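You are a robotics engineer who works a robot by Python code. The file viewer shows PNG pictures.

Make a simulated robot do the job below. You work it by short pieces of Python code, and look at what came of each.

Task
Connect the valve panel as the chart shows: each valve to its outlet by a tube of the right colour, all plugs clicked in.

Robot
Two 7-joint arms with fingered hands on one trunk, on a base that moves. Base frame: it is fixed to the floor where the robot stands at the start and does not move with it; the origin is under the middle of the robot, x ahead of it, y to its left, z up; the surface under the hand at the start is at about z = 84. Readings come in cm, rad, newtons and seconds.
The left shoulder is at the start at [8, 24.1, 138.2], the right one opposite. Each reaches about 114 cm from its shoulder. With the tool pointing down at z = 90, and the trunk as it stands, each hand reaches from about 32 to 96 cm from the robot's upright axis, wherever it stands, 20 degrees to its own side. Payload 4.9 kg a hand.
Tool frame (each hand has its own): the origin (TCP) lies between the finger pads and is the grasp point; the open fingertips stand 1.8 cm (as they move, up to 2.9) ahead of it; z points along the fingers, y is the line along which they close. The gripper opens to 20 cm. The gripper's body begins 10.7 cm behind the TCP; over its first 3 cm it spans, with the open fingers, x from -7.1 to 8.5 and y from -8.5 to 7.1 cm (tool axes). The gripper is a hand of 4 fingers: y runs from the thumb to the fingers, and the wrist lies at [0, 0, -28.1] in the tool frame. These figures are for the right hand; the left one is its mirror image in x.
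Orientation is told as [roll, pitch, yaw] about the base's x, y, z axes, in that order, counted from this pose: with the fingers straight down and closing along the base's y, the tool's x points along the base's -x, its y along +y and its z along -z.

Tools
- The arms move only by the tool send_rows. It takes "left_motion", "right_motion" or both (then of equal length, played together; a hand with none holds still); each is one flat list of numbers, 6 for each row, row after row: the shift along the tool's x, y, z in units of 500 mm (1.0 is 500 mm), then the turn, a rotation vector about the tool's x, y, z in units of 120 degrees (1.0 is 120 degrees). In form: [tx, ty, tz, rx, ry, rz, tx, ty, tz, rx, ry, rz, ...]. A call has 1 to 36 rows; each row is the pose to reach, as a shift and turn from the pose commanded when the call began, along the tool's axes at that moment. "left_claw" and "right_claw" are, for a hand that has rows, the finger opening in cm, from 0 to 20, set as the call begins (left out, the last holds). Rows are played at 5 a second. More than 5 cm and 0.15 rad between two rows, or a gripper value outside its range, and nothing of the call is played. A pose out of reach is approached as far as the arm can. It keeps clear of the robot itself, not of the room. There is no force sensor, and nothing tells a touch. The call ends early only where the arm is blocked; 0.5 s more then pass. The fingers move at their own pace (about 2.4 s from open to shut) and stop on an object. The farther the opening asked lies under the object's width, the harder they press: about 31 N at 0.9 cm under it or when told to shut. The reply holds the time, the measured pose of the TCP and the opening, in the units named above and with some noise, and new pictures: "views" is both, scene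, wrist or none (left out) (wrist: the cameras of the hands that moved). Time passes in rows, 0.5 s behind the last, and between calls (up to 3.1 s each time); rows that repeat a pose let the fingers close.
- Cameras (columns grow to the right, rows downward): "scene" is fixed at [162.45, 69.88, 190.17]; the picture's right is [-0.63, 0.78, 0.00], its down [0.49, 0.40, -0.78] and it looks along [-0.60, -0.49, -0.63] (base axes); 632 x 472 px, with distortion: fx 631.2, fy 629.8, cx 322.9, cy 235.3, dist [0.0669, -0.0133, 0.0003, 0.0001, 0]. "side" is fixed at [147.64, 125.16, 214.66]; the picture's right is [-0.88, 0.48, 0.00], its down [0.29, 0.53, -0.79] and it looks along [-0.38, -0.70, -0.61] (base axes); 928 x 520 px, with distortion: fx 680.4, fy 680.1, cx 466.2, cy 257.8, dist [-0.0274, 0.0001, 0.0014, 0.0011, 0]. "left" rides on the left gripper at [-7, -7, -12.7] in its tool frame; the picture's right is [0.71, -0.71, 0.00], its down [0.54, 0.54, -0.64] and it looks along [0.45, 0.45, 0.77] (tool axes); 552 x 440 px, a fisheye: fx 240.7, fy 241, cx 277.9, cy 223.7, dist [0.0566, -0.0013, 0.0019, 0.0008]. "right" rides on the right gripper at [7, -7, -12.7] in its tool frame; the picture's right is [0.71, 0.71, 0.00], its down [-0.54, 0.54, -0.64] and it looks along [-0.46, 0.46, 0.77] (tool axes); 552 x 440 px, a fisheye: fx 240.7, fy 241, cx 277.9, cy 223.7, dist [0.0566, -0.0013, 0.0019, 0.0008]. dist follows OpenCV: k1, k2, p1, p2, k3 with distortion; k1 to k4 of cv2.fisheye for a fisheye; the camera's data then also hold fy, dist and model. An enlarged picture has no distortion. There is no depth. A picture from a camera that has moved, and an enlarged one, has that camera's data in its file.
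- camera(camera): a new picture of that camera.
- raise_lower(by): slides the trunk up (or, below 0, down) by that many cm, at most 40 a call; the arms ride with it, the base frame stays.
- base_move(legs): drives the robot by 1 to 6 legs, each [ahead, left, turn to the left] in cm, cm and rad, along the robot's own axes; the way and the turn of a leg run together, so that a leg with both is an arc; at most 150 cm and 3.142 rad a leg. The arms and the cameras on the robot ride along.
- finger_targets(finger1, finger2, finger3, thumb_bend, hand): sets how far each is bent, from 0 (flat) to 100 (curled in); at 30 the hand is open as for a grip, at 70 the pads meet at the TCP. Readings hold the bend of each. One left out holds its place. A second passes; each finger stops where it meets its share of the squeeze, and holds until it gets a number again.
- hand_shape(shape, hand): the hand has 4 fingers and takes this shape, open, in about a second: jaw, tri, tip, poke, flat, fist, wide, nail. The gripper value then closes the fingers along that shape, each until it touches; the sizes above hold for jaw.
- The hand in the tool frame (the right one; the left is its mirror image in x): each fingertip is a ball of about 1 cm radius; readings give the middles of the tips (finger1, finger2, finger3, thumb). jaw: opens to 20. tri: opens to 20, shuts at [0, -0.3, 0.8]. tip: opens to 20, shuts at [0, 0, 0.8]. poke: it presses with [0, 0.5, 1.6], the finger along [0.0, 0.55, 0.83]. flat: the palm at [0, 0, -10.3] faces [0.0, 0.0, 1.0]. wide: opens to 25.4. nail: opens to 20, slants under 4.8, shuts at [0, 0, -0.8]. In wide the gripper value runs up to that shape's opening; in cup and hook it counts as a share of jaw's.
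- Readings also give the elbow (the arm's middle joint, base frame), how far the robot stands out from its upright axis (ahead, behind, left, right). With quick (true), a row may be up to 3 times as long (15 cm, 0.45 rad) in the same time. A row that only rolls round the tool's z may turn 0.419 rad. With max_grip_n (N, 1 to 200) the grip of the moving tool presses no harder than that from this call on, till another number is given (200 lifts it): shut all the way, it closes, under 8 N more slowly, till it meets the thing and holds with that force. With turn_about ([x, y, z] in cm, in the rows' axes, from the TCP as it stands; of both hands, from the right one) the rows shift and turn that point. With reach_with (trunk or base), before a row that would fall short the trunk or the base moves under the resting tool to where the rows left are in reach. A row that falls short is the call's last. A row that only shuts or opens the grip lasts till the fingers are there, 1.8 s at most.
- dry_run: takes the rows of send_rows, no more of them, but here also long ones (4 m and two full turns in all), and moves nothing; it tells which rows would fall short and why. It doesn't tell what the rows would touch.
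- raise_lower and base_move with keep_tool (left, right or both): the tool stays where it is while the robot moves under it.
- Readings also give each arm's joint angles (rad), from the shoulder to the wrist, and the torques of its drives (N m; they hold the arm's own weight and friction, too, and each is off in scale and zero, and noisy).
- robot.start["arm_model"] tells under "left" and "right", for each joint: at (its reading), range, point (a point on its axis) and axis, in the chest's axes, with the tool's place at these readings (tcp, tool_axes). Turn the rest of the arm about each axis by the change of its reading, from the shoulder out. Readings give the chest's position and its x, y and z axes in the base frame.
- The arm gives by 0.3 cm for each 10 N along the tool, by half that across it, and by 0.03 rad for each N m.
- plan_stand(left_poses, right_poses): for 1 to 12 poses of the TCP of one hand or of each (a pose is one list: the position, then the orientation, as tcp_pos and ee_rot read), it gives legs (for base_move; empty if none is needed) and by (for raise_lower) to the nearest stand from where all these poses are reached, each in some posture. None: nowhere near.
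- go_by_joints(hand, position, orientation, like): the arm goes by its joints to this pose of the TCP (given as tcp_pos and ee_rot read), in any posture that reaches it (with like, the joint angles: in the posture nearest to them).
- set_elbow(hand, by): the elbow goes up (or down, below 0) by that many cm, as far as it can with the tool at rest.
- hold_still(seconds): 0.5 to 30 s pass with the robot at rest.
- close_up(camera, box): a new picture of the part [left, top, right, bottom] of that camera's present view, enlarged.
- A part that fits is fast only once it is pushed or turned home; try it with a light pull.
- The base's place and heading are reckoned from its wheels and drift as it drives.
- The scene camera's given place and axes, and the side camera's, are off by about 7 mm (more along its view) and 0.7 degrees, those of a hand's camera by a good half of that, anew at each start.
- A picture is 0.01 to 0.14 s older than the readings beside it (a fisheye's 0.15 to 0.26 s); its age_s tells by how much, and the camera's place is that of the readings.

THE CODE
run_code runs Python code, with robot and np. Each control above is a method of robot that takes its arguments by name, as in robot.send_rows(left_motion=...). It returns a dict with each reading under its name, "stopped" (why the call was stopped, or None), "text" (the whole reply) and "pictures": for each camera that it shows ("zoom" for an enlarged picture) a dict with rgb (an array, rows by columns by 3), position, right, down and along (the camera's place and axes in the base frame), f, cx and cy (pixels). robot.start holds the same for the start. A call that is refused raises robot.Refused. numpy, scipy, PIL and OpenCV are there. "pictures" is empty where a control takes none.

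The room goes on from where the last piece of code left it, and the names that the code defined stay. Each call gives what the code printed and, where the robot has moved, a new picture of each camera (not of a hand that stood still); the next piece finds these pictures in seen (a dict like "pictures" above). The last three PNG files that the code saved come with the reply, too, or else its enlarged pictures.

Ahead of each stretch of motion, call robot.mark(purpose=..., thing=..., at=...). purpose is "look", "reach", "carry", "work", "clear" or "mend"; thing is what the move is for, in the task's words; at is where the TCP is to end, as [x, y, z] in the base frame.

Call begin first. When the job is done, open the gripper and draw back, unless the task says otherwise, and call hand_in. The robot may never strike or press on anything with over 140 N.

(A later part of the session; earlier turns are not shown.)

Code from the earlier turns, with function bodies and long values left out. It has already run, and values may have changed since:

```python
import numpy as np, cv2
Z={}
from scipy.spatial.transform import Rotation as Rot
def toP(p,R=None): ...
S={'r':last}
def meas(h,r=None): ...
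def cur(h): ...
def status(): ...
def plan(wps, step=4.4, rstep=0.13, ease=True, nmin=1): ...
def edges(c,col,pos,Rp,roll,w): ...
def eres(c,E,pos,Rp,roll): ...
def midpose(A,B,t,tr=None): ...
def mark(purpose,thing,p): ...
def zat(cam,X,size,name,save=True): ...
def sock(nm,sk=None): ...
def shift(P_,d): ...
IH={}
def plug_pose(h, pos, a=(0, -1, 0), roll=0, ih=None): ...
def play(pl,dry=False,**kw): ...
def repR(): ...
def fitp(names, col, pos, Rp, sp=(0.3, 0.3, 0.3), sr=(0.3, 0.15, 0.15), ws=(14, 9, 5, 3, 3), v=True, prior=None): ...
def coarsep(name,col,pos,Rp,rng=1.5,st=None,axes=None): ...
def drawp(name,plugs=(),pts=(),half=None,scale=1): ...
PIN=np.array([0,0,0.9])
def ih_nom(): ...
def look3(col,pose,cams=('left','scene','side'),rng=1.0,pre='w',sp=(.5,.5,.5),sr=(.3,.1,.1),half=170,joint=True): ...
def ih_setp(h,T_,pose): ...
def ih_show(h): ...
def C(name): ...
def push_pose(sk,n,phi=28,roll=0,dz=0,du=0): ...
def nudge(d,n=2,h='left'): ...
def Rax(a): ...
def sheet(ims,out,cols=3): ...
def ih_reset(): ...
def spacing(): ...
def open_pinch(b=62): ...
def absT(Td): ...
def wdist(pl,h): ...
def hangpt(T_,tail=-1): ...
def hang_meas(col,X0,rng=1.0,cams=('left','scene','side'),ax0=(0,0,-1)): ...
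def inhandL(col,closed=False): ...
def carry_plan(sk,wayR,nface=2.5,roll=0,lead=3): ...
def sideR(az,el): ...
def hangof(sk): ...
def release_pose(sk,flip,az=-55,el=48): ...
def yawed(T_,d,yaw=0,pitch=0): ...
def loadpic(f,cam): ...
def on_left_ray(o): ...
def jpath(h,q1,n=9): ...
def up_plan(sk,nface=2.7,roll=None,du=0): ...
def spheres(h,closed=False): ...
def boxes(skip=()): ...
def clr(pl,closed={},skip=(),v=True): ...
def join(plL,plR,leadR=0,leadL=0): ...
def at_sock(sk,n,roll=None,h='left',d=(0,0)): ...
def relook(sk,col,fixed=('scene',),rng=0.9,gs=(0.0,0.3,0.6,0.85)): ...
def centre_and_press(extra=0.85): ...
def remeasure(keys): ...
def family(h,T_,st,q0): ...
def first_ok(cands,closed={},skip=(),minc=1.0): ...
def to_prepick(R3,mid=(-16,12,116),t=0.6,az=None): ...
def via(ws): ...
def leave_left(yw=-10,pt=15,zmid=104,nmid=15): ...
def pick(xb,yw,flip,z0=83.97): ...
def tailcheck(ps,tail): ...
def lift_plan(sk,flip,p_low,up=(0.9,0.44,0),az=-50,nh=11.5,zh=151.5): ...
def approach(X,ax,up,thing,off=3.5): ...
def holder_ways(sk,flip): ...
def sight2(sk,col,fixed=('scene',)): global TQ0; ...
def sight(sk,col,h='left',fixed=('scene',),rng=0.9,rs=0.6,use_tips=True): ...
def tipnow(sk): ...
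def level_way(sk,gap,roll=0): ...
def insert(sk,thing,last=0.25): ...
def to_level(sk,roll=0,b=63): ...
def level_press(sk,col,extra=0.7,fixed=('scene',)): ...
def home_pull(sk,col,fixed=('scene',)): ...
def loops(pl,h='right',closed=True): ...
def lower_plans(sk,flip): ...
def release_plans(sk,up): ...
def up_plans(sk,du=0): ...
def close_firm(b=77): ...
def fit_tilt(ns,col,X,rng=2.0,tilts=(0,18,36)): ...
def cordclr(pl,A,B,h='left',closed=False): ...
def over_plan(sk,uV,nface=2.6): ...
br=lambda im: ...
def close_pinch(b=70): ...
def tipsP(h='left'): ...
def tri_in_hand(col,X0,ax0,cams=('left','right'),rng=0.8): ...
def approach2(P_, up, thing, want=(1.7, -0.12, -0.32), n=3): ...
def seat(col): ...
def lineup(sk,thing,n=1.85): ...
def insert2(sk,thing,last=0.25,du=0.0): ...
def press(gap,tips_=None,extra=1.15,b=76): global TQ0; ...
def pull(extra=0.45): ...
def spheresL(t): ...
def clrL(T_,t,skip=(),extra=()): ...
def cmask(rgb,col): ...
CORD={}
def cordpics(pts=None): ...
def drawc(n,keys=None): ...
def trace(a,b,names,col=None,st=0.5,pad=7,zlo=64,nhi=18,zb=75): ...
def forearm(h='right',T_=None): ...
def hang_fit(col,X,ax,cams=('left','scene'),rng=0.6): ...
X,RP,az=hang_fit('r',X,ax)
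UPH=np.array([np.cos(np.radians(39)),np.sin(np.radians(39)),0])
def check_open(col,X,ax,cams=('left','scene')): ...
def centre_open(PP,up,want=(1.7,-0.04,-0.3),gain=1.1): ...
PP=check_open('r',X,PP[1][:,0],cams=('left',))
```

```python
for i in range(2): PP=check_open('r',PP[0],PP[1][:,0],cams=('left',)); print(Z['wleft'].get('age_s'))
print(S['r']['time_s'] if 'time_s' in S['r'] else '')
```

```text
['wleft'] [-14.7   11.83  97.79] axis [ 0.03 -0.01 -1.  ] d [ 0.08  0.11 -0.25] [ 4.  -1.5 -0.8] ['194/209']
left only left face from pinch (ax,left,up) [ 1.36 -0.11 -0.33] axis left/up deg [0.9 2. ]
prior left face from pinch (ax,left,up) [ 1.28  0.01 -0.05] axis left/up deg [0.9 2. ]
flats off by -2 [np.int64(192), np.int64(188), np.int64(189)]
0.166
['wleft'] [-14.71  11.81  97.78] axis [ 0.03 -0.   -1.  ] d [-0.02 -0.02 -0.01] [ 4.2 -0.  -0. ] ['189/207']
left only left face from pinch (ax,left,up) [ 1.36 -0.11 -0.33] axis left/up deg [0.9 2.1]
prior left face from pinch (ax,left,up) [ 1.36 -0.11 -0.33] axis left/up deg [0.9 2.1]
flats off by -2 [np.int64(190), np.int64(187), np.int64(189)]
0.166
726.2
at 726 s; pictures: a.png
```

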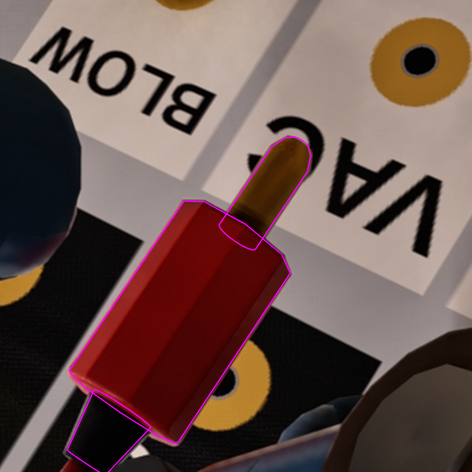

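```python
def check_open(col,X,ax,it=3):
    zat('left',np.array(X,float),92,'wleft',0); T_=toP(*meas('left')); best=[]; p0,_=coarsep('wleft',col,np.array(X,float),Rax(ax),rng=0.6); n0=ih_nom()
    for ro in (0,15,30):
        p=p0; R_=Rax(ax)@Rot.from_euler('x',np.radians(ro)).as_matrix()
        for i in range(it): p,R_=fitp(['wleft'],col,p,R_,sp=(.4,.4,.4),sr=(.3,.1,.1),ws=(7,4,3) if i==0 else (4,3),v=False)
        best.append(((np.abs(eres(C('wleft'),edges(C('wleft'),col,p,R_,0,3)[0],p,R_,0))<1.0).sum(),p,R_))
    _,p,R_=max(best,key=lambda b:b[0]); ih_setp('left',T_,(p,R_)); ih_show('left')
    print(p,'flats off by %.0f'%((np.degrees(np.arctan2(*(n0['R'].T@IH['left']['R'][:,1])[[2,1]]))+22.5)%45-22.5),[(int(b[0]),round(float(np.linalg.norm(b[1]-p)),2)) for b in best]); sheet([br(drawp('wleft',[(p,R_)],half=236))],'a',1); return p,R_
nudge([0,0,0.42],1); status()
```

```text
t 726.8 base [-22.59  71.27] -90.4 chest z 138.02
left tcp [-14.    12.8  100.14] err [-0.04  0.05  0.07] [-0.1   0.26  0.19] elbow [ 33.97  33.25 144.31] q [ 0.9   1.77 -2.32  2.35 -0.21 -0.52  1.72] bend [62.0, 100.0, 62.0, 93.0]
right tcp [-12.21  11.34 149.47] err [-0.01 -0.06 -0.03] [-0.06 -0.28  0.01] elbow [-66.8   22.97 140.59] q [ 0.53  1.58 -1.02  2.39  0.79 -1.36  2.7 ] bend [26.0, 74.0, 26.0, 63.0]
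at 727 s; pictures: scene, left, side
```

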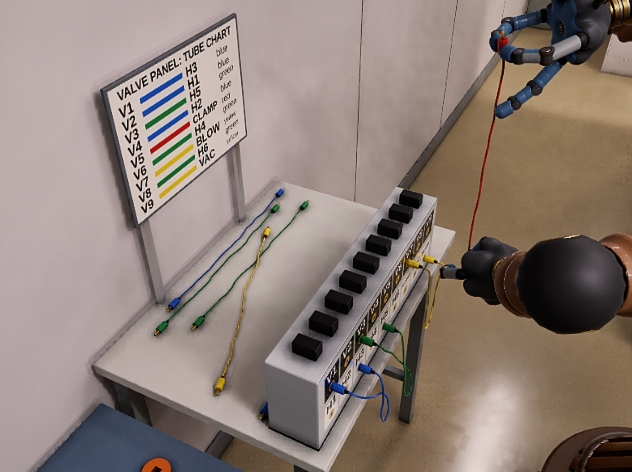

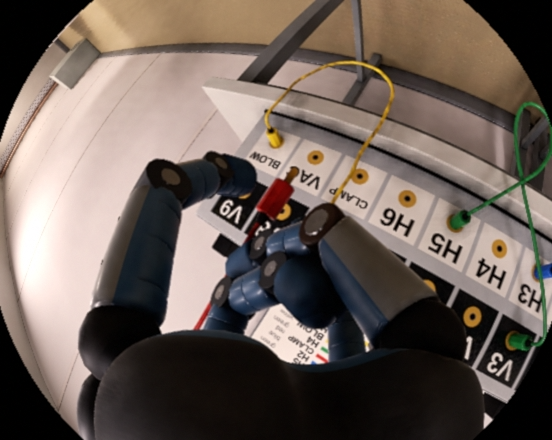

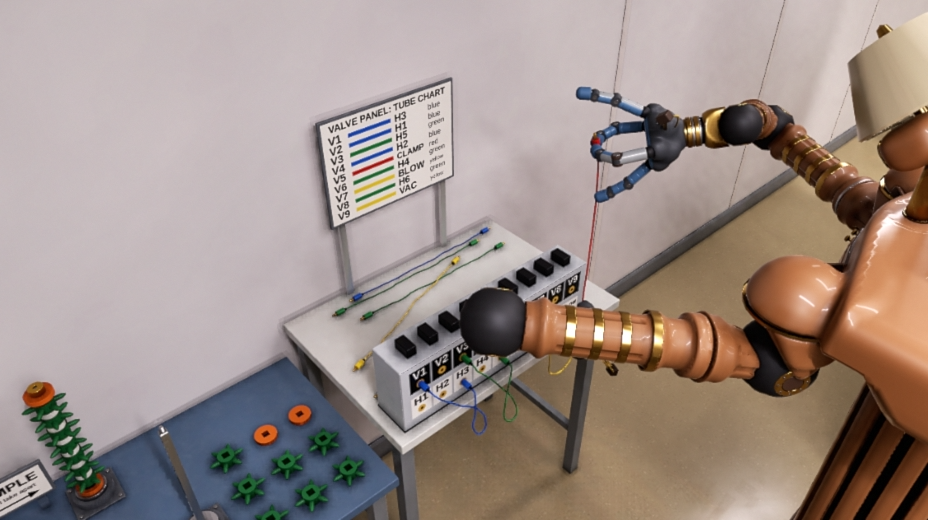

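```python
def inwin():
    d=ih_nom()['R'].T@(IH['left']['p']-PIN); return 1.5<d[0]<1.95 and abs(d[1]+0.05)<0.22 and -0.45<d[2]<-0.15
PP=check_open('r',PP[0],PP[1][:,0])
if inwin(): close_pinch(70)
```

```text
left face from pinch (ax,left,up) [ 1.79 -0.11 -0.37] axis left/up deg [1.6 3.4]
[-14.73  11.95  97.81] flats off by -1 [(182, 0.0), (178, 0.0), (179, 0.0)]
bend [66.0, 100.0, 66.0, 93.0] spacing 2.90 [-1.46  0.14  1.1   1.44  0.    1.1 ]
at 728 s; pictures: scene, left, side, a.png
```

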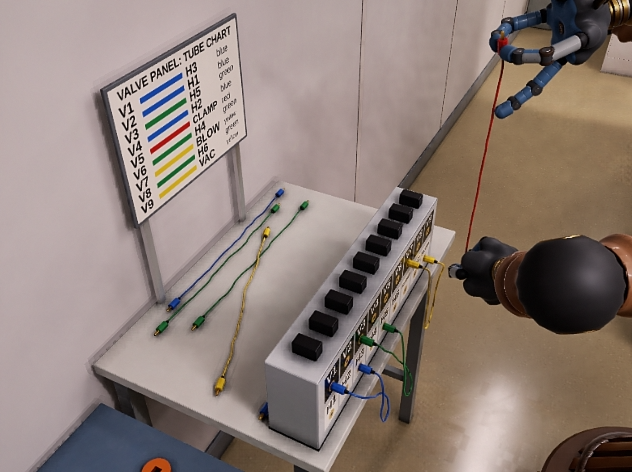

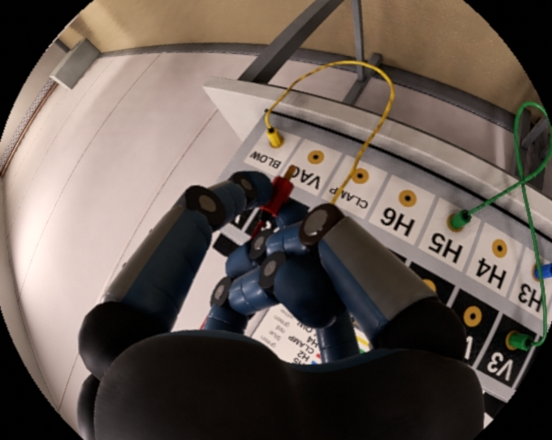

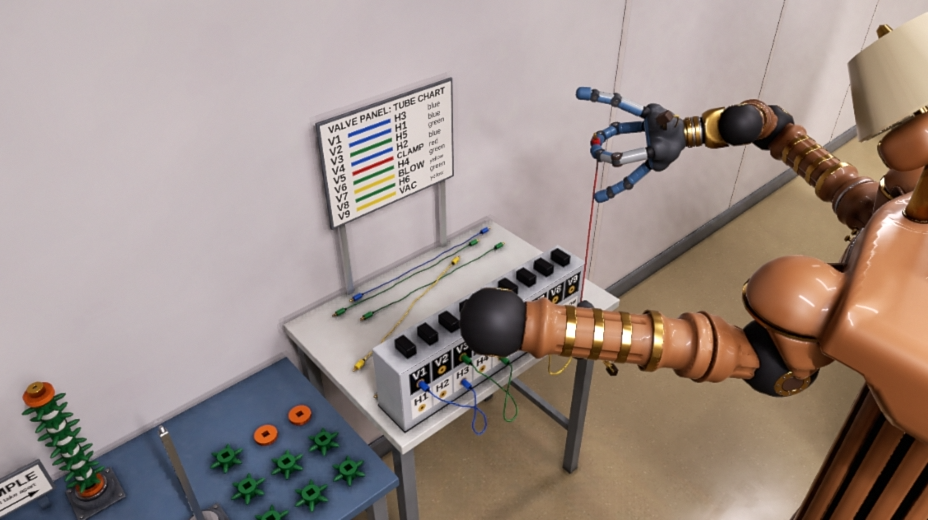

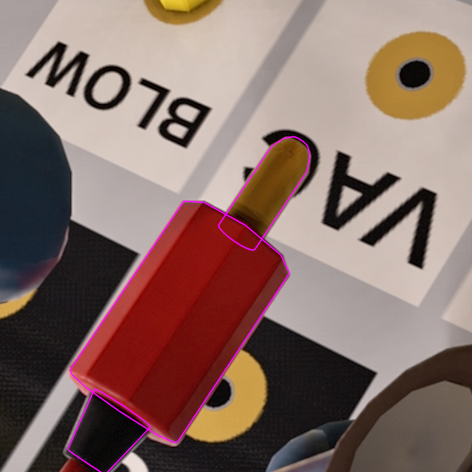

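```python
seat('r')
ih_reset(); ROLL=58; AXS=np.array([0,-1.,0])
def cordsclr(pl,h='left',t=1.5,skip=()):
    Sx,Sr=spheresL(t) if h=='left' else spheres(h,True); W=np.array([Sx@R.T+p for p,R in pl[h]]); o=[]
    for k,Q in CORD.items():
        if k in skip: continue
        d=np.linalg.norm(W[:,:,None]-Q[None,None,::2],axis=3).min(2)-Sr; dm=d.min(1)
        if dm.min()<4: i=np.argmin(dm); o.append('%s %s at %s'%(k,[(int(j),round(float(dm[j]),1)) for j in np.where(dm<min(2.0,dm.min()+1.0))[0]][:9],Sx[np.argmin(d[i])]))
    print(h,'to cords:',o)
def carry_side(sk,wayR,du=3.2,nface=2.5,roll=58,lead=3):
    Tg=cur('left'); Tp=plug_pose('left',sock(sk)+[0,nface,0],roll=roll); Tm=midpose(Tg,Tp,0.35,0.6); Tm=(np.array([Tm[0][0]+du,max(Tm[0][1],12.5),Tm[0][2]]),Tm[1])
    plL=plan({'left':[Tm,shift(Tp,[du+0.5,4.5,0]),shift(Tp,[du,0.8,0]),shift(Tp,[0.4*du,0.1,0]),Tp]},rstep=0.135,step=3.0)['left']
    plR=plan({'right':wayR})['right']; n=max(len(plR),len(plL)+lead)
    return {'left':[Tg]*(n-len(plL))+plL,'right':plR+[plR[-1]]*(n-len(plR))}
pl=first_ok((carry_side('H7',w) for w in holder_ways('H7',True)),{'left':True,'right':True},minc=0.5)
if pl:
    cordsclr(pl); cordsclr(pl,'right'); print(wdist(pl,'left').min(),wdist(pl,'right').min())
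    for T_ in pl['left'][-8:]: print(T_[0],clrL(T_,1.5))
    print('tube span',[round(float(np.linalg.norm(a[0]-b[0]))) for a,b in zip(pl['left'],pl['right'])])
```

```text
left face from pinch (ax,left,up) [ 2.2  -0.05 -0.81] axis left/up deg [1.3 2.9]
edges 134
by tips left face from pinch (ax,left,up) [ 2.03  0.16 -0.33] axis left/up deg [1.3 2.9]
rel to tips [ 1.96  0.15 -0.13] roll -4.0 spacing 2.90
rows 21 every row is in reach
left table 3.0 (row 20, at [-3.5  0.  -1.2]); V7 3.1 (row 20, at [ 3.5  0.  -1.2]); H5 3.2 (row 18, at [ 0.  -4.5 -5. ])
right panel 15.3 (row 12, at [ 0.   4.5 -2.4]); blocks 17.1 (row 11, at [ 0.   4.5 -2.4]); table 20.0 (row 12, at [-12.6   0.   -1. ])
hands 22.6 (row 1)
candidate 0
left to cords: ['V7 [(19, -0.8), (20, -0.2)] at [ 3.5  0.  -1.2]', 'V3 [(18, 0.9), (19, 1.6)] at [ -7.   -7.  -12.7]']
right to cords: []
41.0 39.0
[-9.43 12.2  94.43] V7 6.3 [1.5, 0.0, 0.9] | H5 9.8 [0.0, -4.5, -5.0] | panel 9.9 [1.5, 0.0, 0.9]
[-9.13 11.93 93.22] V7 6.6 [3.5, 0.0, -1.2] | H5 8.9 [0.0, -4.5, -5.0] | panel 9.8 [1.5, 0.0, 0.9]
[-8.84 11.55 91.94] V7 6.8 [3.5, 0.0, -1.2] | H5 8.0 [0.0, -4.5, -5.0] | table 9.3 [-1.5, 0.0, 0.9]
[-8.55 10.95 90.61] H5 6.9 [0.0, -4.5, -5.0] | V7 7.1 [3.5, 0.0, -1.2] | table 8.0 [-1.5, 0.0, 0.9]
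[-8.35  9.19 89.52] H5 5.1 [0.0, -4.5, -5.0] | table 5.8 [-1.5, 0.0, 0.9] | V7 6.6 [3.5, 0.0, -1.2]
[-8.7   6.28 89.52] H5 3.7 [0.0, -4.5, -5.0] | table 3.8 [-1.5, 0.0, 0.9] | panel 4.5 [0.0, -4.5, -5.0]
[-11.16   5.12  89.52] table 3.0 [-3.5, 0.0, -1.2] | V7 3.1 [4.2, 0.0, -2.9] | panel 3.4 [0.0, -4.5, -5.0]
[-12.04   5.07  89.52] V7 2.8 [4.8, 0.0, -4.5] | table 3.0 [-3.5, 0.0, -1.2] | H5 3.3 [-7.0, -7.0, -12.7]
tube span [49, 47, 45, 43, 41, 38, 36, 34, 33, 31, 30, 29, 29, 30, 31, 32, 33, 34, 34, 33, 32]
at 736 s; pictures: scene, side, a.png
```

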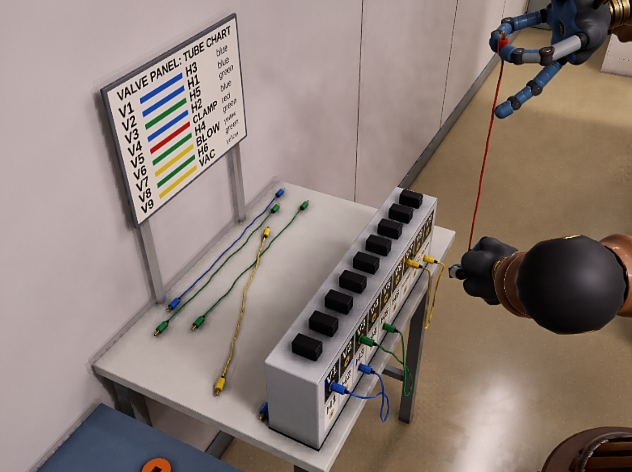

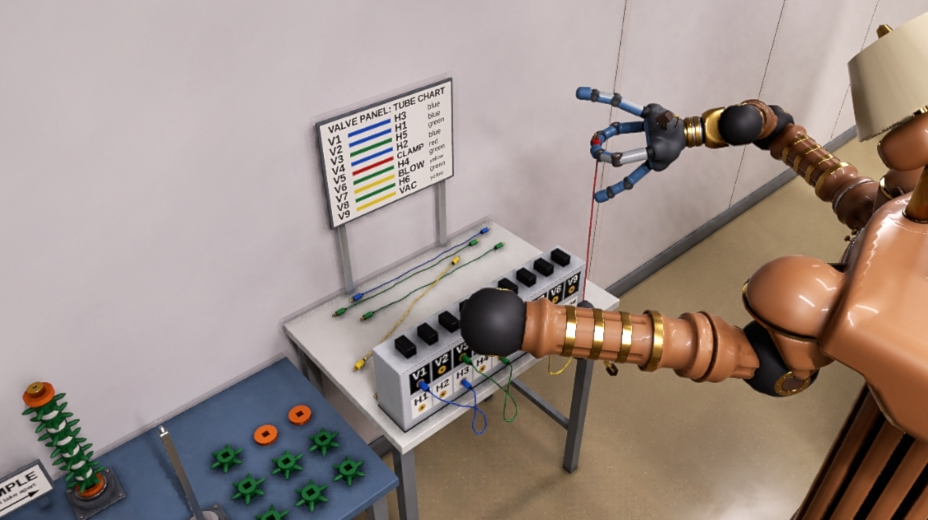

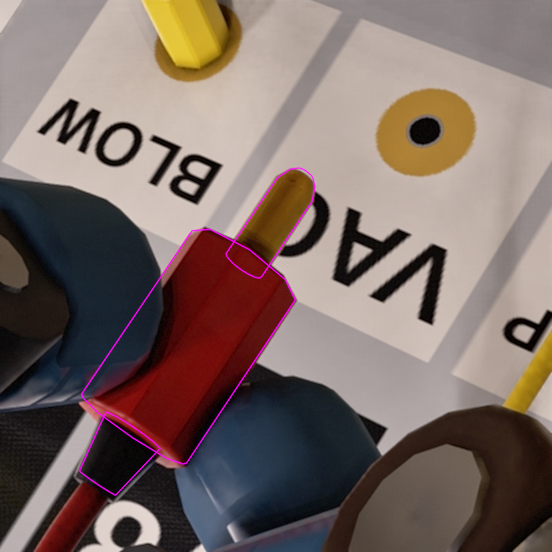

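```python
close_pinch(73)
```

```text
bend [68.0, 100.0, 67.0, 93.0] spacing 3.06 [-1.38 -0.04  0.93  1.68 -0.03  1.04]
at 742 s; pictures: scene, left, side
```

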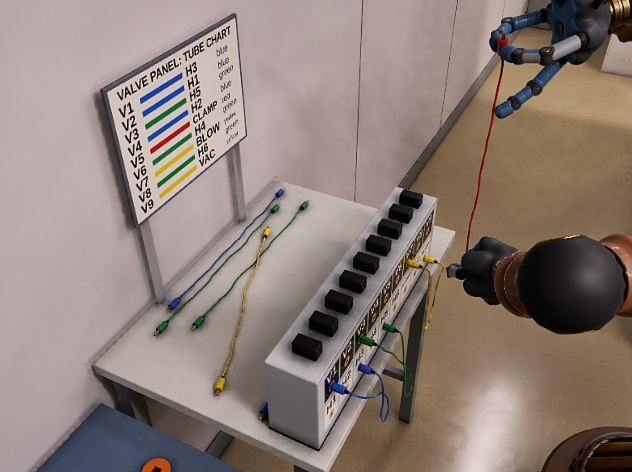

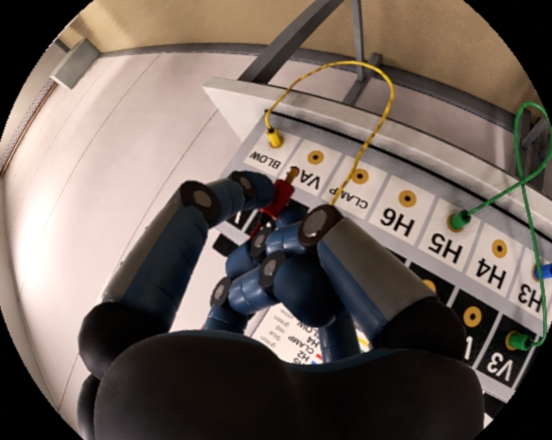

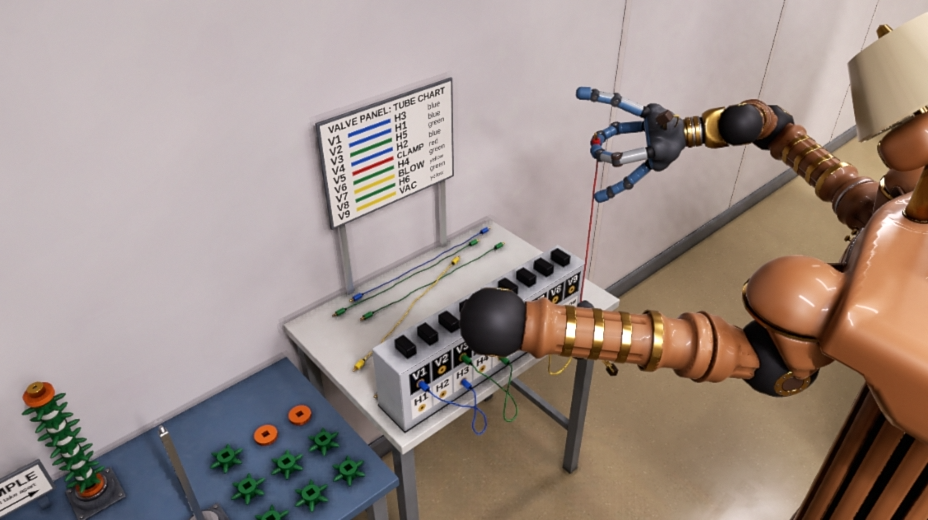

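```python
seat('r')
```

```text
left face from pinch (ax,left,up) [ 1.97 -0.35 -0.81] axis left/up deg [3.5 2.4]
edges 142
by tips left face from pinch (ax,left,up) [1.67 0.06 0.12] axis left/up deg [3.5 2.4]
rel to tips [1.59 0.21 0.17] roll 0.0 spacing 3.06
at 742 s; pictures: a.png
```

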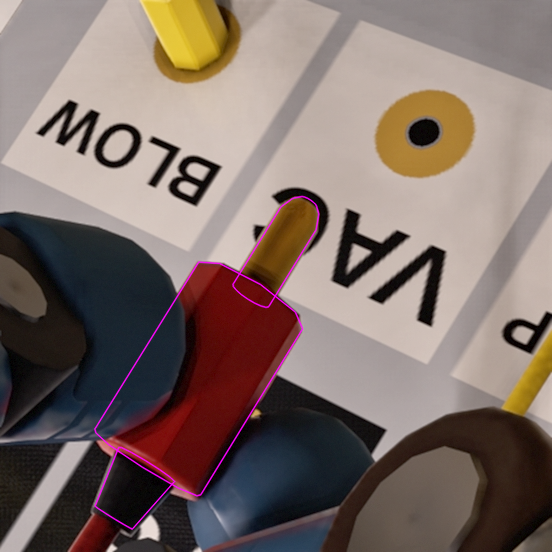

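```python
ih_reset(); pl=first_ok((carry_side('H7',w) for w in holder_ways('H7',True)),{'left':True,'right':True},minc=0.5)
if pl: mark('carry','red tube',pl['left'][-1][0]); play(pl); status(); print(np.array(S['r']['left_fingertips'])[[0,2]].ravel(),spacing())
```

```text
rows 21 every row is in reach
left table 3.0 (row 20, at [-3.5  0.  -1.2]); V7 3.1 (row 20, at [ 3.5  0.  -1.2]); H5 3.2 (row 18, at [ 0.  -4.5 -5. ])
right panel 15.3 (row 12, at [ 0.   4.5 -2.4]); blocks 17.1 (row 11, at [ 0.   4.5 -2.4]); table 20.0 (row 12, at [-12.6   0.   -1. ])
hands 22.6 (row 1)
candidate 0
t 746.8 base [-22.59  71.27] -90.4 chest z 138.13
left tcp [-12.09   4.69  89.62] err [-0.05 -0.38  0.1 ] [-0.01  0.27  0.1 ] elbow [ 35.87  36.31 127.29] q [ 0.98  1.4  -2.38  1.96 -0.95 -0.43  0.24] bend [67.0, 100.0, 68.0, 93.0]
right tcp [-35.98  16.1  107.73] err [-0.2   0.1  -0.27] [ 0.01 -0.18 -0.24] elbow [-81.98  58.58 110.45] q [ 1.55  0.92 -1.73  2.34  1.42 -0.94  1.1 ] bend [26.0, 74.0, 26.0, 63.0]
[-1.63  0.12  0.98  1.4  -0.1   0.86] 3.040345375117768
at 747 s; pictures: scene, right, left, side
```

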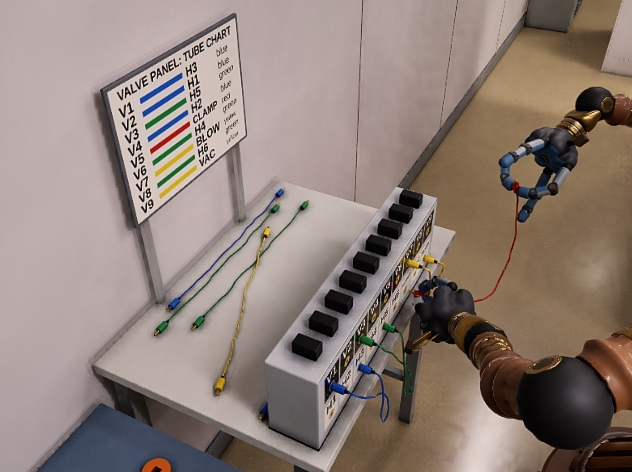

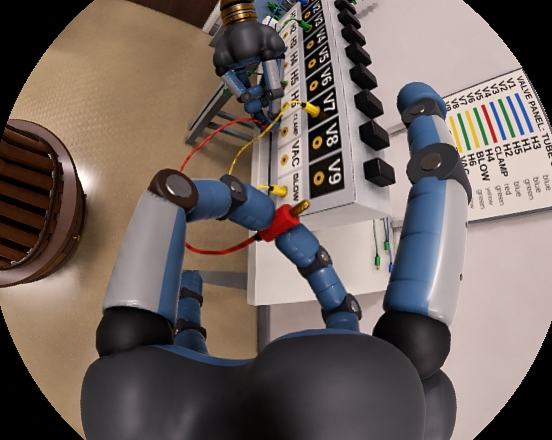

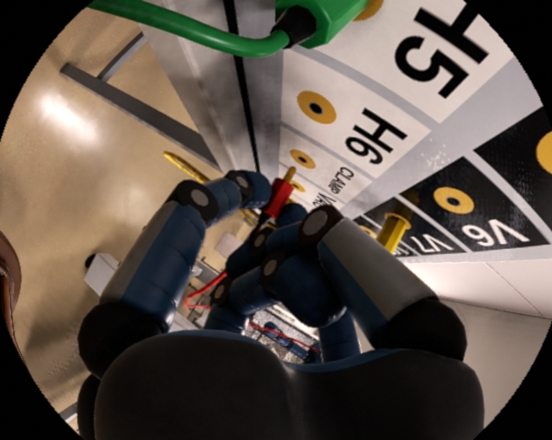

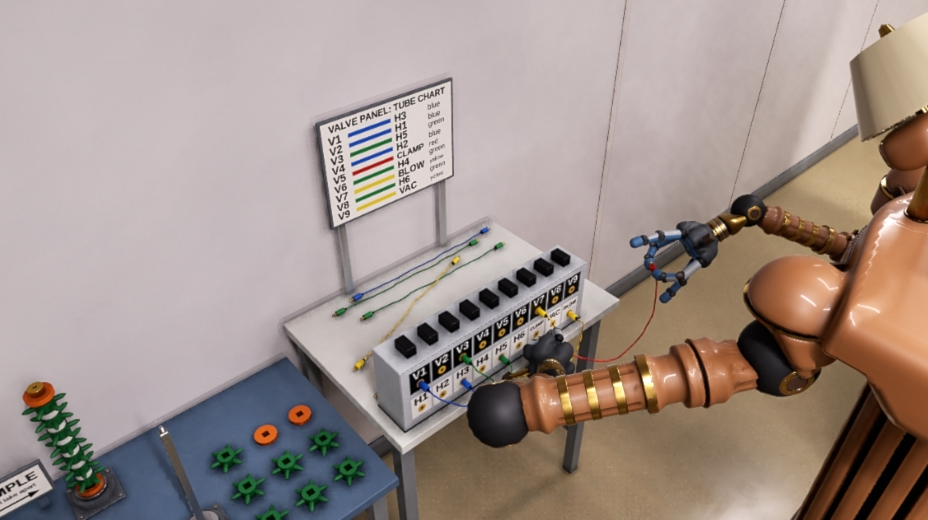

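```python
sight2('H7','r',('scene','right'))
for n in (1.85,1.0,0.25): T_=at_sock('H7',n); print(n,clrL(T_,1.5),'cam',T_[0]+T_[1]@[-7,-7,-12.7]); cordsclr({'left':[T_]})
for ro in (45,50): T_=at_sock('H7',0.25,roll=ro); print(ro,clrL(T_,1.5),'cam',T_[0]+T_[1]@[-7,-7,-12.7])
```

```text
left [('H7', 60), ('H8', 37), ('V6', 60), ('H6', 60), ('H7', 60), ('H8', 37)] shift [0.01 0.06 0.12] rot [0.14 0.09 0.02] res 0.4
scene [('V6', 60), ('H6', 59), ('H7', 60), ('H8', 55)] shift [-0.   -0.03  0.01] rot [ 0. -0. -0.] res 0.4
right [('V6', 36), ('V8', 60), ('H6', 42), ('H7', 60), ('H8', 60), ('V4', 50), ('V5', 57), ('V6', 57), ('V8', 60), ('V9', 60), ('H6', 33), ('H7', 53), ('H8', 58)] shift [-0.15  0.08  0.15] rot [ 0.06  0.06 -0.13] res 0.4
left face from pinch (ax,left,up) [ 1.79  0.21 -0.45] axis left/up deg [3.5 0.4]
edges [np.int64(128), np.int64(63), np.int64(43)]
tip - socket (u,n,z) [-0.1   0.85 -0.2 ] face [-0.16  2.29 -0.13] axis err deg (u,z) [ 2.4 -2.7]
tips [-1.63  0.12  0.98  1.4  -0.1   0.86] left by tips 0.11
off [-0.   -0.03  0.1 ]
1.85 V7 2.4 [4.8, 0.0, -4.5] | panel 2.4 [0.0, -4.5, -5.0] | table 2.5 [-3.5, 0.0, -1.2] cam [ 4.07  6.23 91.25]
left to cords: ['V7 [(0, -0.6)] at [ 4.2  0.  -2.9]', 'V3 [(0, 1.7)] at [ -7.   -7.  -12.7]']
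1.0 panel 1.6 [0.0, -4.5, -5.0] | V7 1.8 [4.8, 0.0, -4.5] | table 2.2 [-3.5, 0.0, -1.2] cam [ 4.07  5.38 91.25]
left to cords: ['V7 [(0, -0.9)] at [ 4.2  0.  -2.9]', 'V3 [(0, 1.8)] at [ -7.   -7.  -12.7]']
0.25 panel 0.8 [0.0, -4.5, -5.0] | V7 1.3 [4.8, 0.0, -4.5] | table 2.1 [-3.5, 0.0, -1.2] cam [ 4.07  4.63 91.25]
left to cords: ['V7 [(0, -0.4)] at [ 4.8  0.  -4.5]', 'V3 [(0, 2.0)] at [ -7.   -7.  -12.7]']
45 V7 0.8 [4.8, 0.0, -4.5] | panel 0.8 [0.0, -4.5, -5.0] | table 2.9 [-3.5, 0.0, -1.2] cam [ 3.15  4.63 94.99]
50 panel 0.8 [0.0, -4.5, -5.0] | V7 0.9 [4.8, 0.0, -4.5] | table 2.6 [-3.5, 0.0, -1.2] cam [ 3.6   4.63 93.58]
at 747 s; pictures: a.png
```

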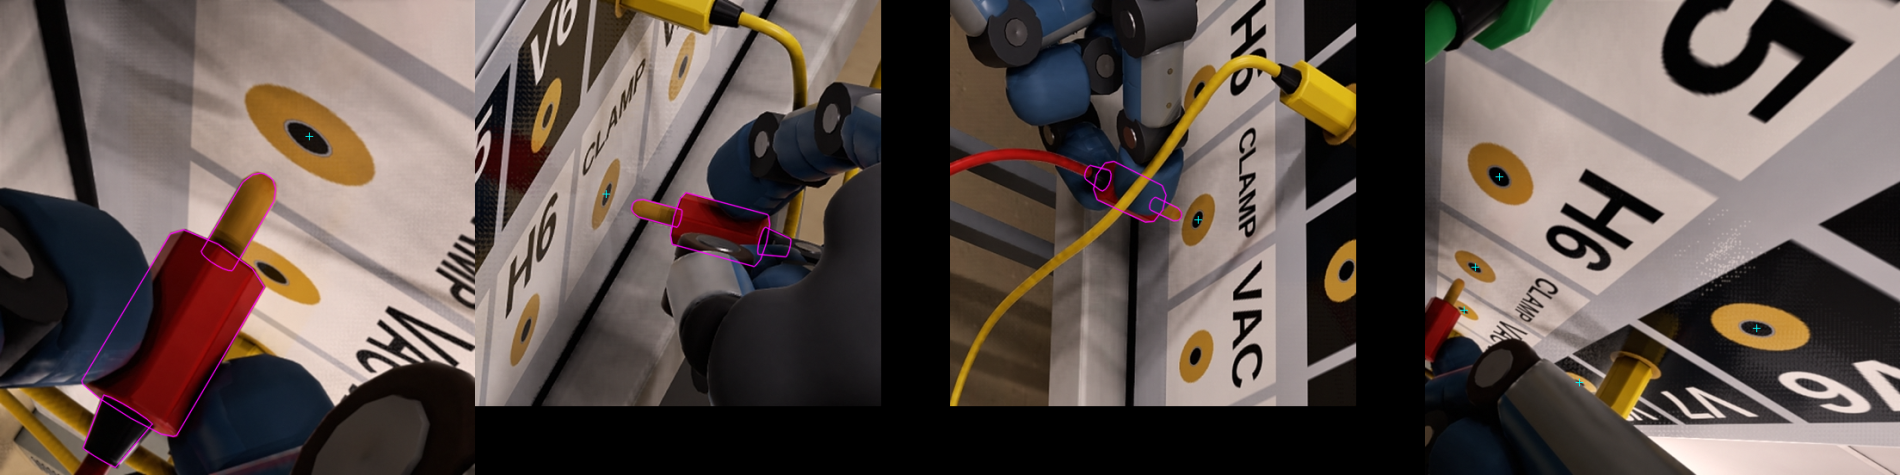

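```python
lineup('H7','red tube')
```

```text
tip now [ 0.34  0.68 -0.09]
at 748 s; pictures: scene, left, side
```

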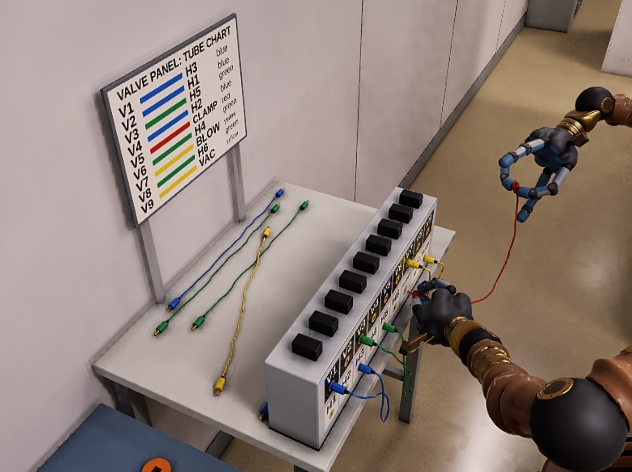

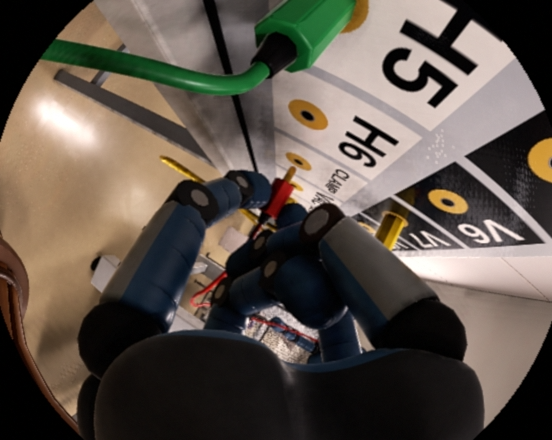

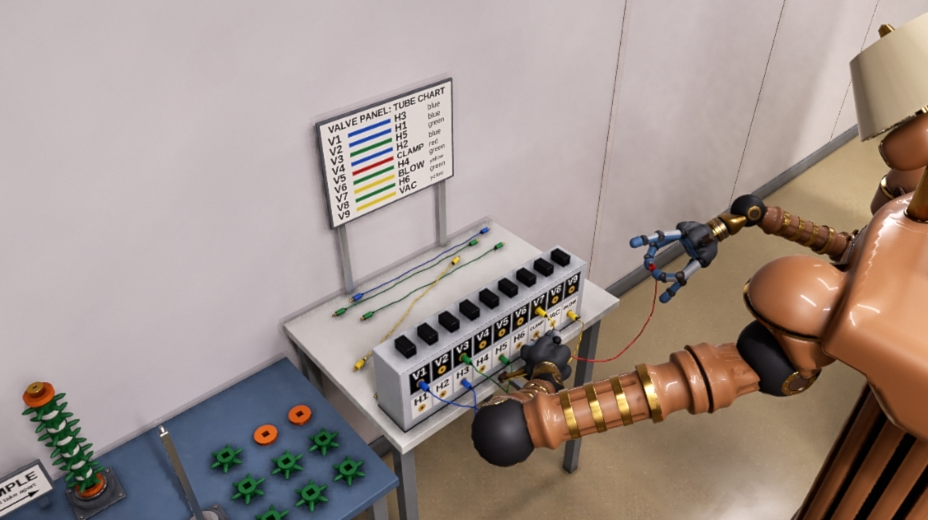

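```python
sight2('H7','r',('scene','right'))
if np.hypot(*S['tip'][[0,2]])<0.16: insert2('H7','red tube')
```

```text
left [('H7', 60), ('H8', 33), ('V6', 60), ('H6', 60), ('H7', 60)] shift [ 0.05 -0.01  0.13] rot [0.14 0.03 0.04] res 0.3
scene [('V6', 60), ('H6', 59), ('H7', 57), ('H8', 57)] shift [-0.   -0.03  0.01] rot [ 0. -0. -0.] res 0.5
right [('V6', 39), ('V8', 60), ('H6', 46), ('H7', 56), ('H8', 60), ('V4', 52), ('V5', 55), ('V6', 55), ('V8', 60), ('V9', 59), ('H6', 37), ('H7', 48), ('H8', 54)] shift [-0.01  0.05  0.17] rot [ 0.05  0.06 -0.15] res 0.4
left face from pinch (ax,left,up) [ 1.79  0.23 -0.42] axis left/up deg [3.4 0.8]
edges [np.int64(126), np.int64(61), np.int64(42)]
tip - socket (u,n,z) [ 0.17  0.6  -0.03] face [ 0.15  2.04 -0.03] axis err deg (u,z) [0.5 0. ]
tips [-1.63  0.12  0.98  1.4  -0.1   0.86] left by tips 0.11
off [-0.22 -0.13  0.15]
at 748 s; pictures: a.png
```

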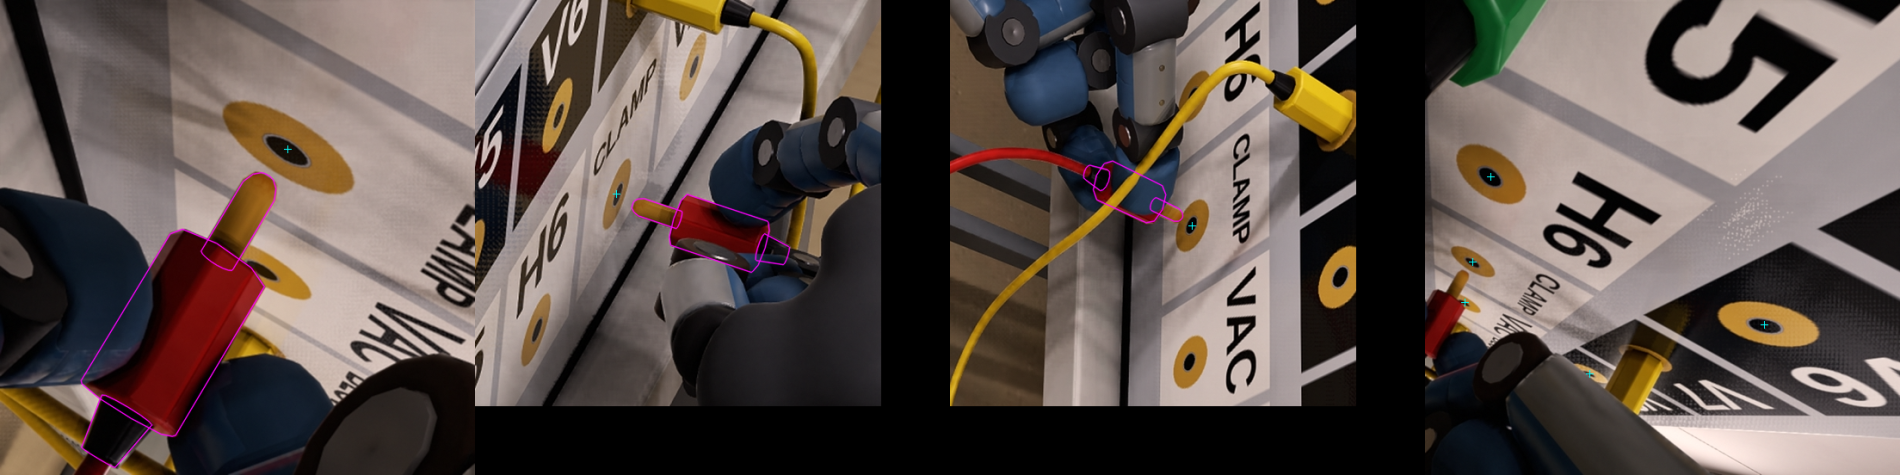

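```python
insert2('H7','red tube')
```

```text
start err [-0.06 -0.04  0.1 ] F on plug [-1. -2. -1.] tips [-1.63  0.26  1.04  1.43 -0.05  0.87]
tip [-0.29 -0.34  0.11] fingers moved [0.   0.14 0.06 0.03 0.05 0.01]
in err [0.   0.2  0.02] F on plug [-1. -5. -1.] tips [-1.69  0.36  1.03  1.36  0.15  0.95]
tip [-0.06 -0.89  0.15]
at 751 s; pictures: scene, left, side
```

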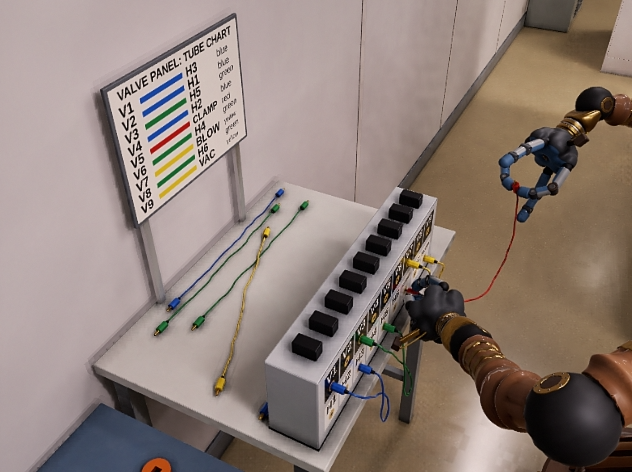

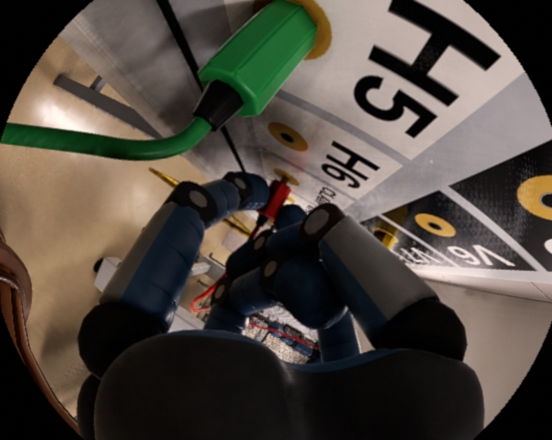

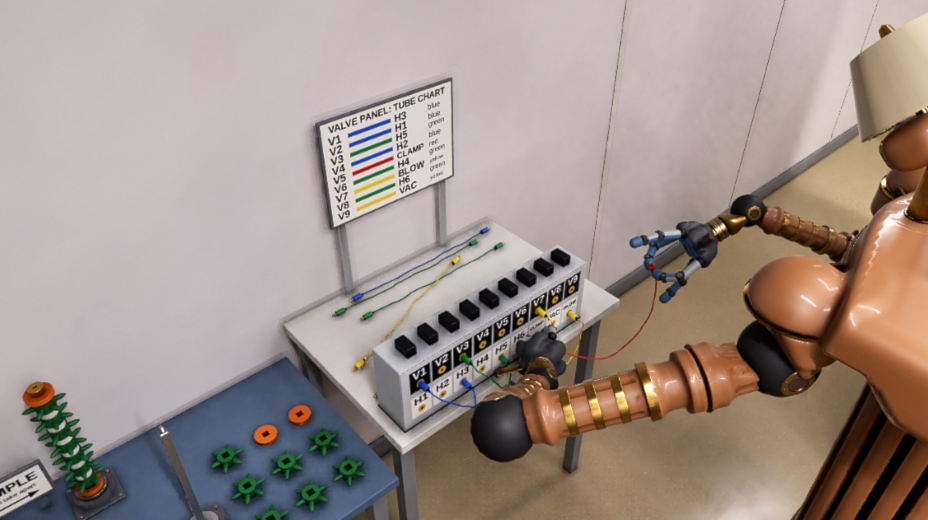

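```python
ims=relook('H7','r',gs=(0.6,0.85,1.1)); zat('right',sock('H7')+[0,3,2],92,'a3',0); sheet(ims+[Z['a3']['rgb']],'b',3)
```

```text
gap 0.66 axis(u,z) [3.4 1. ] 129 grip point [-0.09  2.45 -0.  ] tips [ 1.13  2.41 -1.11 -0.33  2.49  1.57]
at 752 s; pictures: b.png
```

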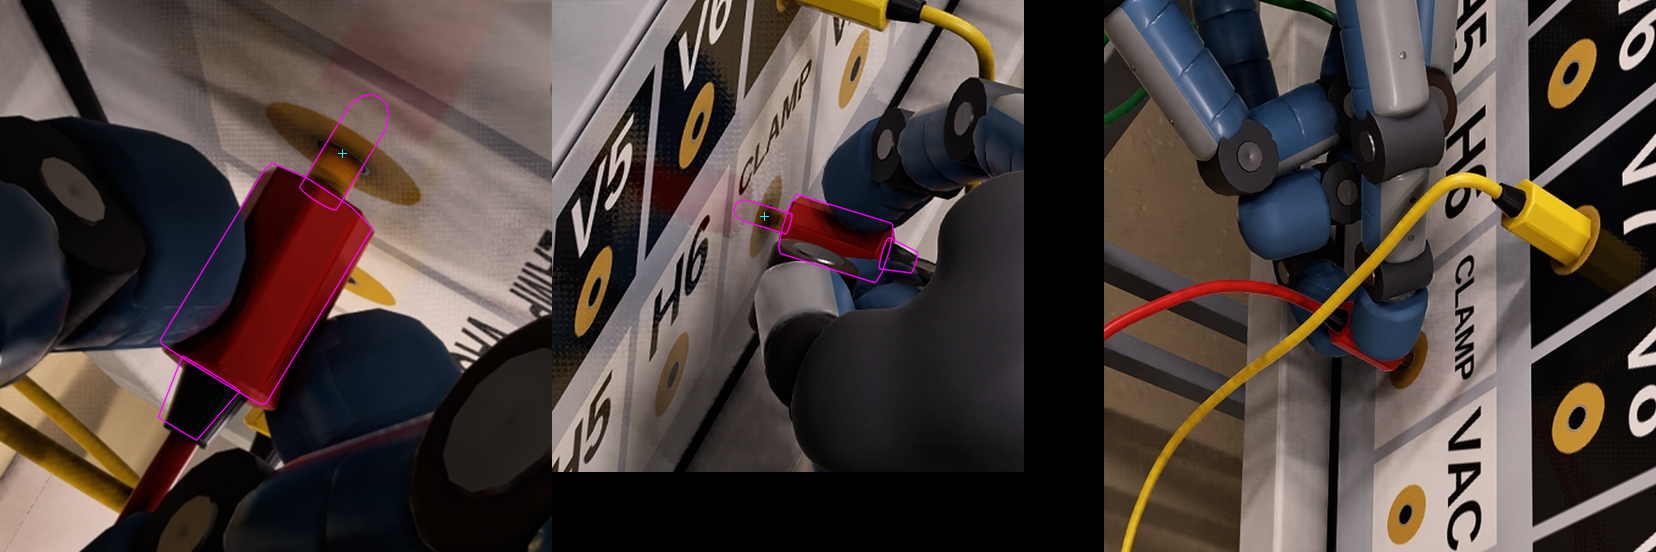

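```python
def level_way(sk,gap,roll=0):
    return [absT(push_pose(sk,gap+2.05,30,roll=(ROLL+roll)/2,dz=-0.1)),absT(push_pose(sk,gap+2.15,3,roll=roll,dz=-0.2))]
def centre_and_press(extra=1.15):
    t=S['tips'].mean(0); d=S['ctr']+[0,0.35,0.03]-t; px=S['tips'][0]-S['tips'][1]; px/=np.linalg.norm(px); d=d-0.5*px*(d@px); ac=np.cross(px,[0,1,0])
    if abs(d@px)>0.2 or d[1]>0.15 or d[1]<-0.3 or abs(d@ac)>0.18: nudge(d,1); t=t+d; print('centred by',d)
    press(S['gap'],t,extra,b=77)
def level_press(sk,col,extra=1.05,fixed=('scene',)):
    ims=relook(sk,col,gs=(0.6,0.85),fixed=fixed); sheet(ims,'b',2); d=S['ctr']+[0,0.35,0]-S['tips'].mean(0)
    if np.abs(d).max()<0.75 and 0.3<S['gap']<1.0: centre_and_press(extra)
    else: print('not pressing',d)
LW=level_way('H7',min(S['gap'],0.7),58); pl=plan({'left':LW},rstep=0.14)
for T_ in pl['left'][::2]: print(clrL(T_,2.25))
cordsclr(pl,t=2.25); print(wdist(pl,'left'))
pl=first_ok([pl],{'left':True},minc=-0.8)
if pl: open_pinch(65); play(pl); status()
```

```text
V7 1.2 [5.6, 0.0, -4.5] | panel 1.2 [-2.2, 0.0, 0.9] | table 1.4 [-4.2, 0.0, -1.2]
table 1.2 [-4.2, 0.0, -1.2] | panel 1.7 [-2.2, 0.0, 0.9] | V7 2.3 [5.6, 0.0, -4.5]
table 1.2 [-4.2, 0.0, -1.2] | panel 1.8 [2.2, 0.0, 0.9] | V7 3.3 [5.0, 0.0, -2.9]
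table 1.1 [-4.2, 0.0, -1.2] | panel 1.8 [2.2, 0.0, 0.9] | V7 4.0 [4.2, 0.0, -1.2]
left to cords: ['V7 [(0, -0.4), (1, -0.4), (2, 0.1), (4, 0.5), (5, 0.1), (6, -0.0), (7, -0.1)] at [ 4.95  0.   -2.9 ]', 'V3 [(0, 1.7)] at [ -7.   -7.  -12.7]']
[57. 55. 55. 55. 55. 57. 58. 59.]
rows 8 every row is in reach
left panel 1.2 (row 0, at [-1.5  0.   0.9]); table 1.5 (row 7, at [-3.5  0.  -1.2]); V7 1.6 (row 0, at [ 4.8  0.  -4.5])
candidate 0
bend [65.0, 100.0, 65.0, 93.0] spacing 4.32
t 755.8 base [-22.59  71.27] -90.4 chest z 138.03
left tcp [-12.47   3.55  88.78] err [ 0.05 -0.28  0.05] [ 0.42  0.02 -0.04] elbow [ 25.46  39.67 108.23] q [ 0.9   0.9  -2.35  1.84 -0.97 -1.38 -0.18] bend [65.0, 100.0, 65.0, 93.0]
right tcp [-36.04  16.09 107.73] err [-0.25  0.09 -0.27] [ 0.01 -0.18 -0.24] elbow [-81.98  58.58 110.45] q [ 1.55  0.92 -1.73  2.34  1.42 -0.94  1.1 ] bend [26.0, 74.0, 26.0, 63.0]
at 756 s; pictures: scene, left, side
```

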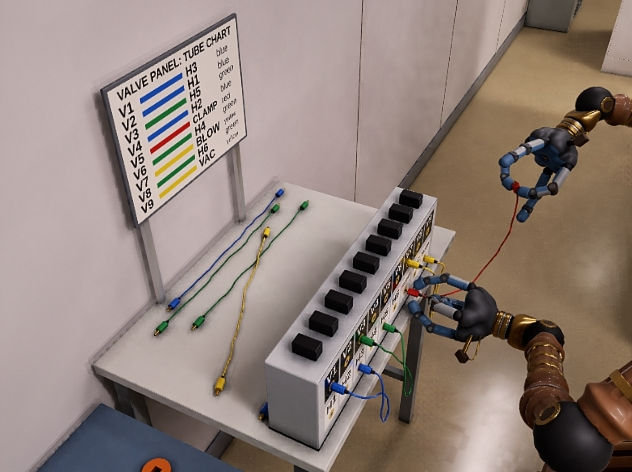

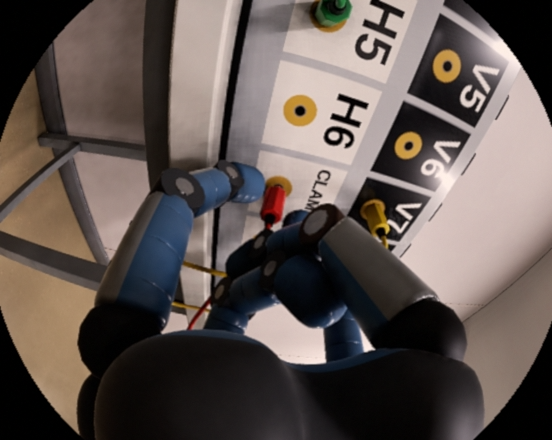

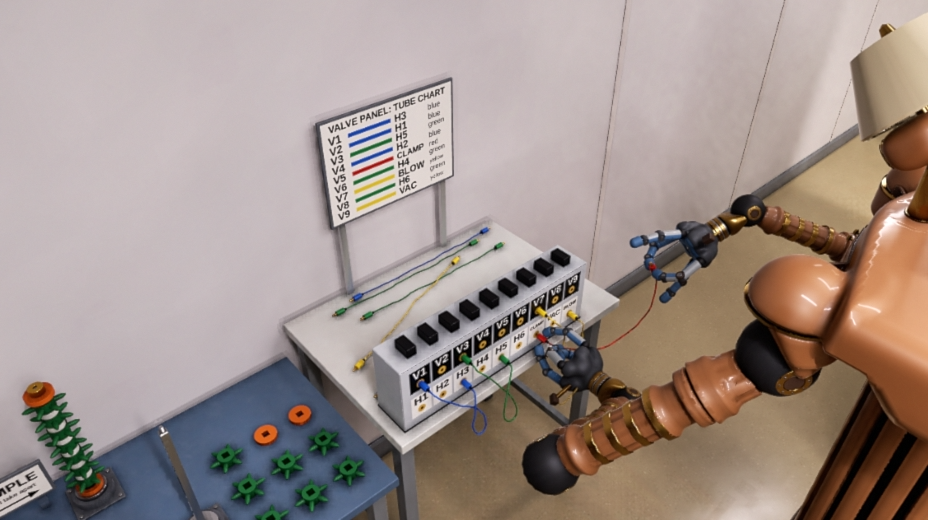

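```python
level_press('H7','r')
```

```text
gap 0.72 axis(u,z) [5.4 5.6] 204 grip point [-0.29  2.51 -0.27] tips [ 1.48  2.8  -2.01 -0.86  2.81  1.76]
centred by [-0.54  0.06 -0.21]
rows 5 every row is in reach
bend [70.0, 100.0, 68.0, 93.0] spacing 2.95
push err [-0.02  0.88 -0.01] F on plug [ -3. -28.   2.] tips [-1.4  -0.13  0.52  1.42 -0.02  0.46]
e0 [ 0.22 -0.39  0.06] spacing 2.82
at 770 s; pictures: scene, left, side, b.png
```

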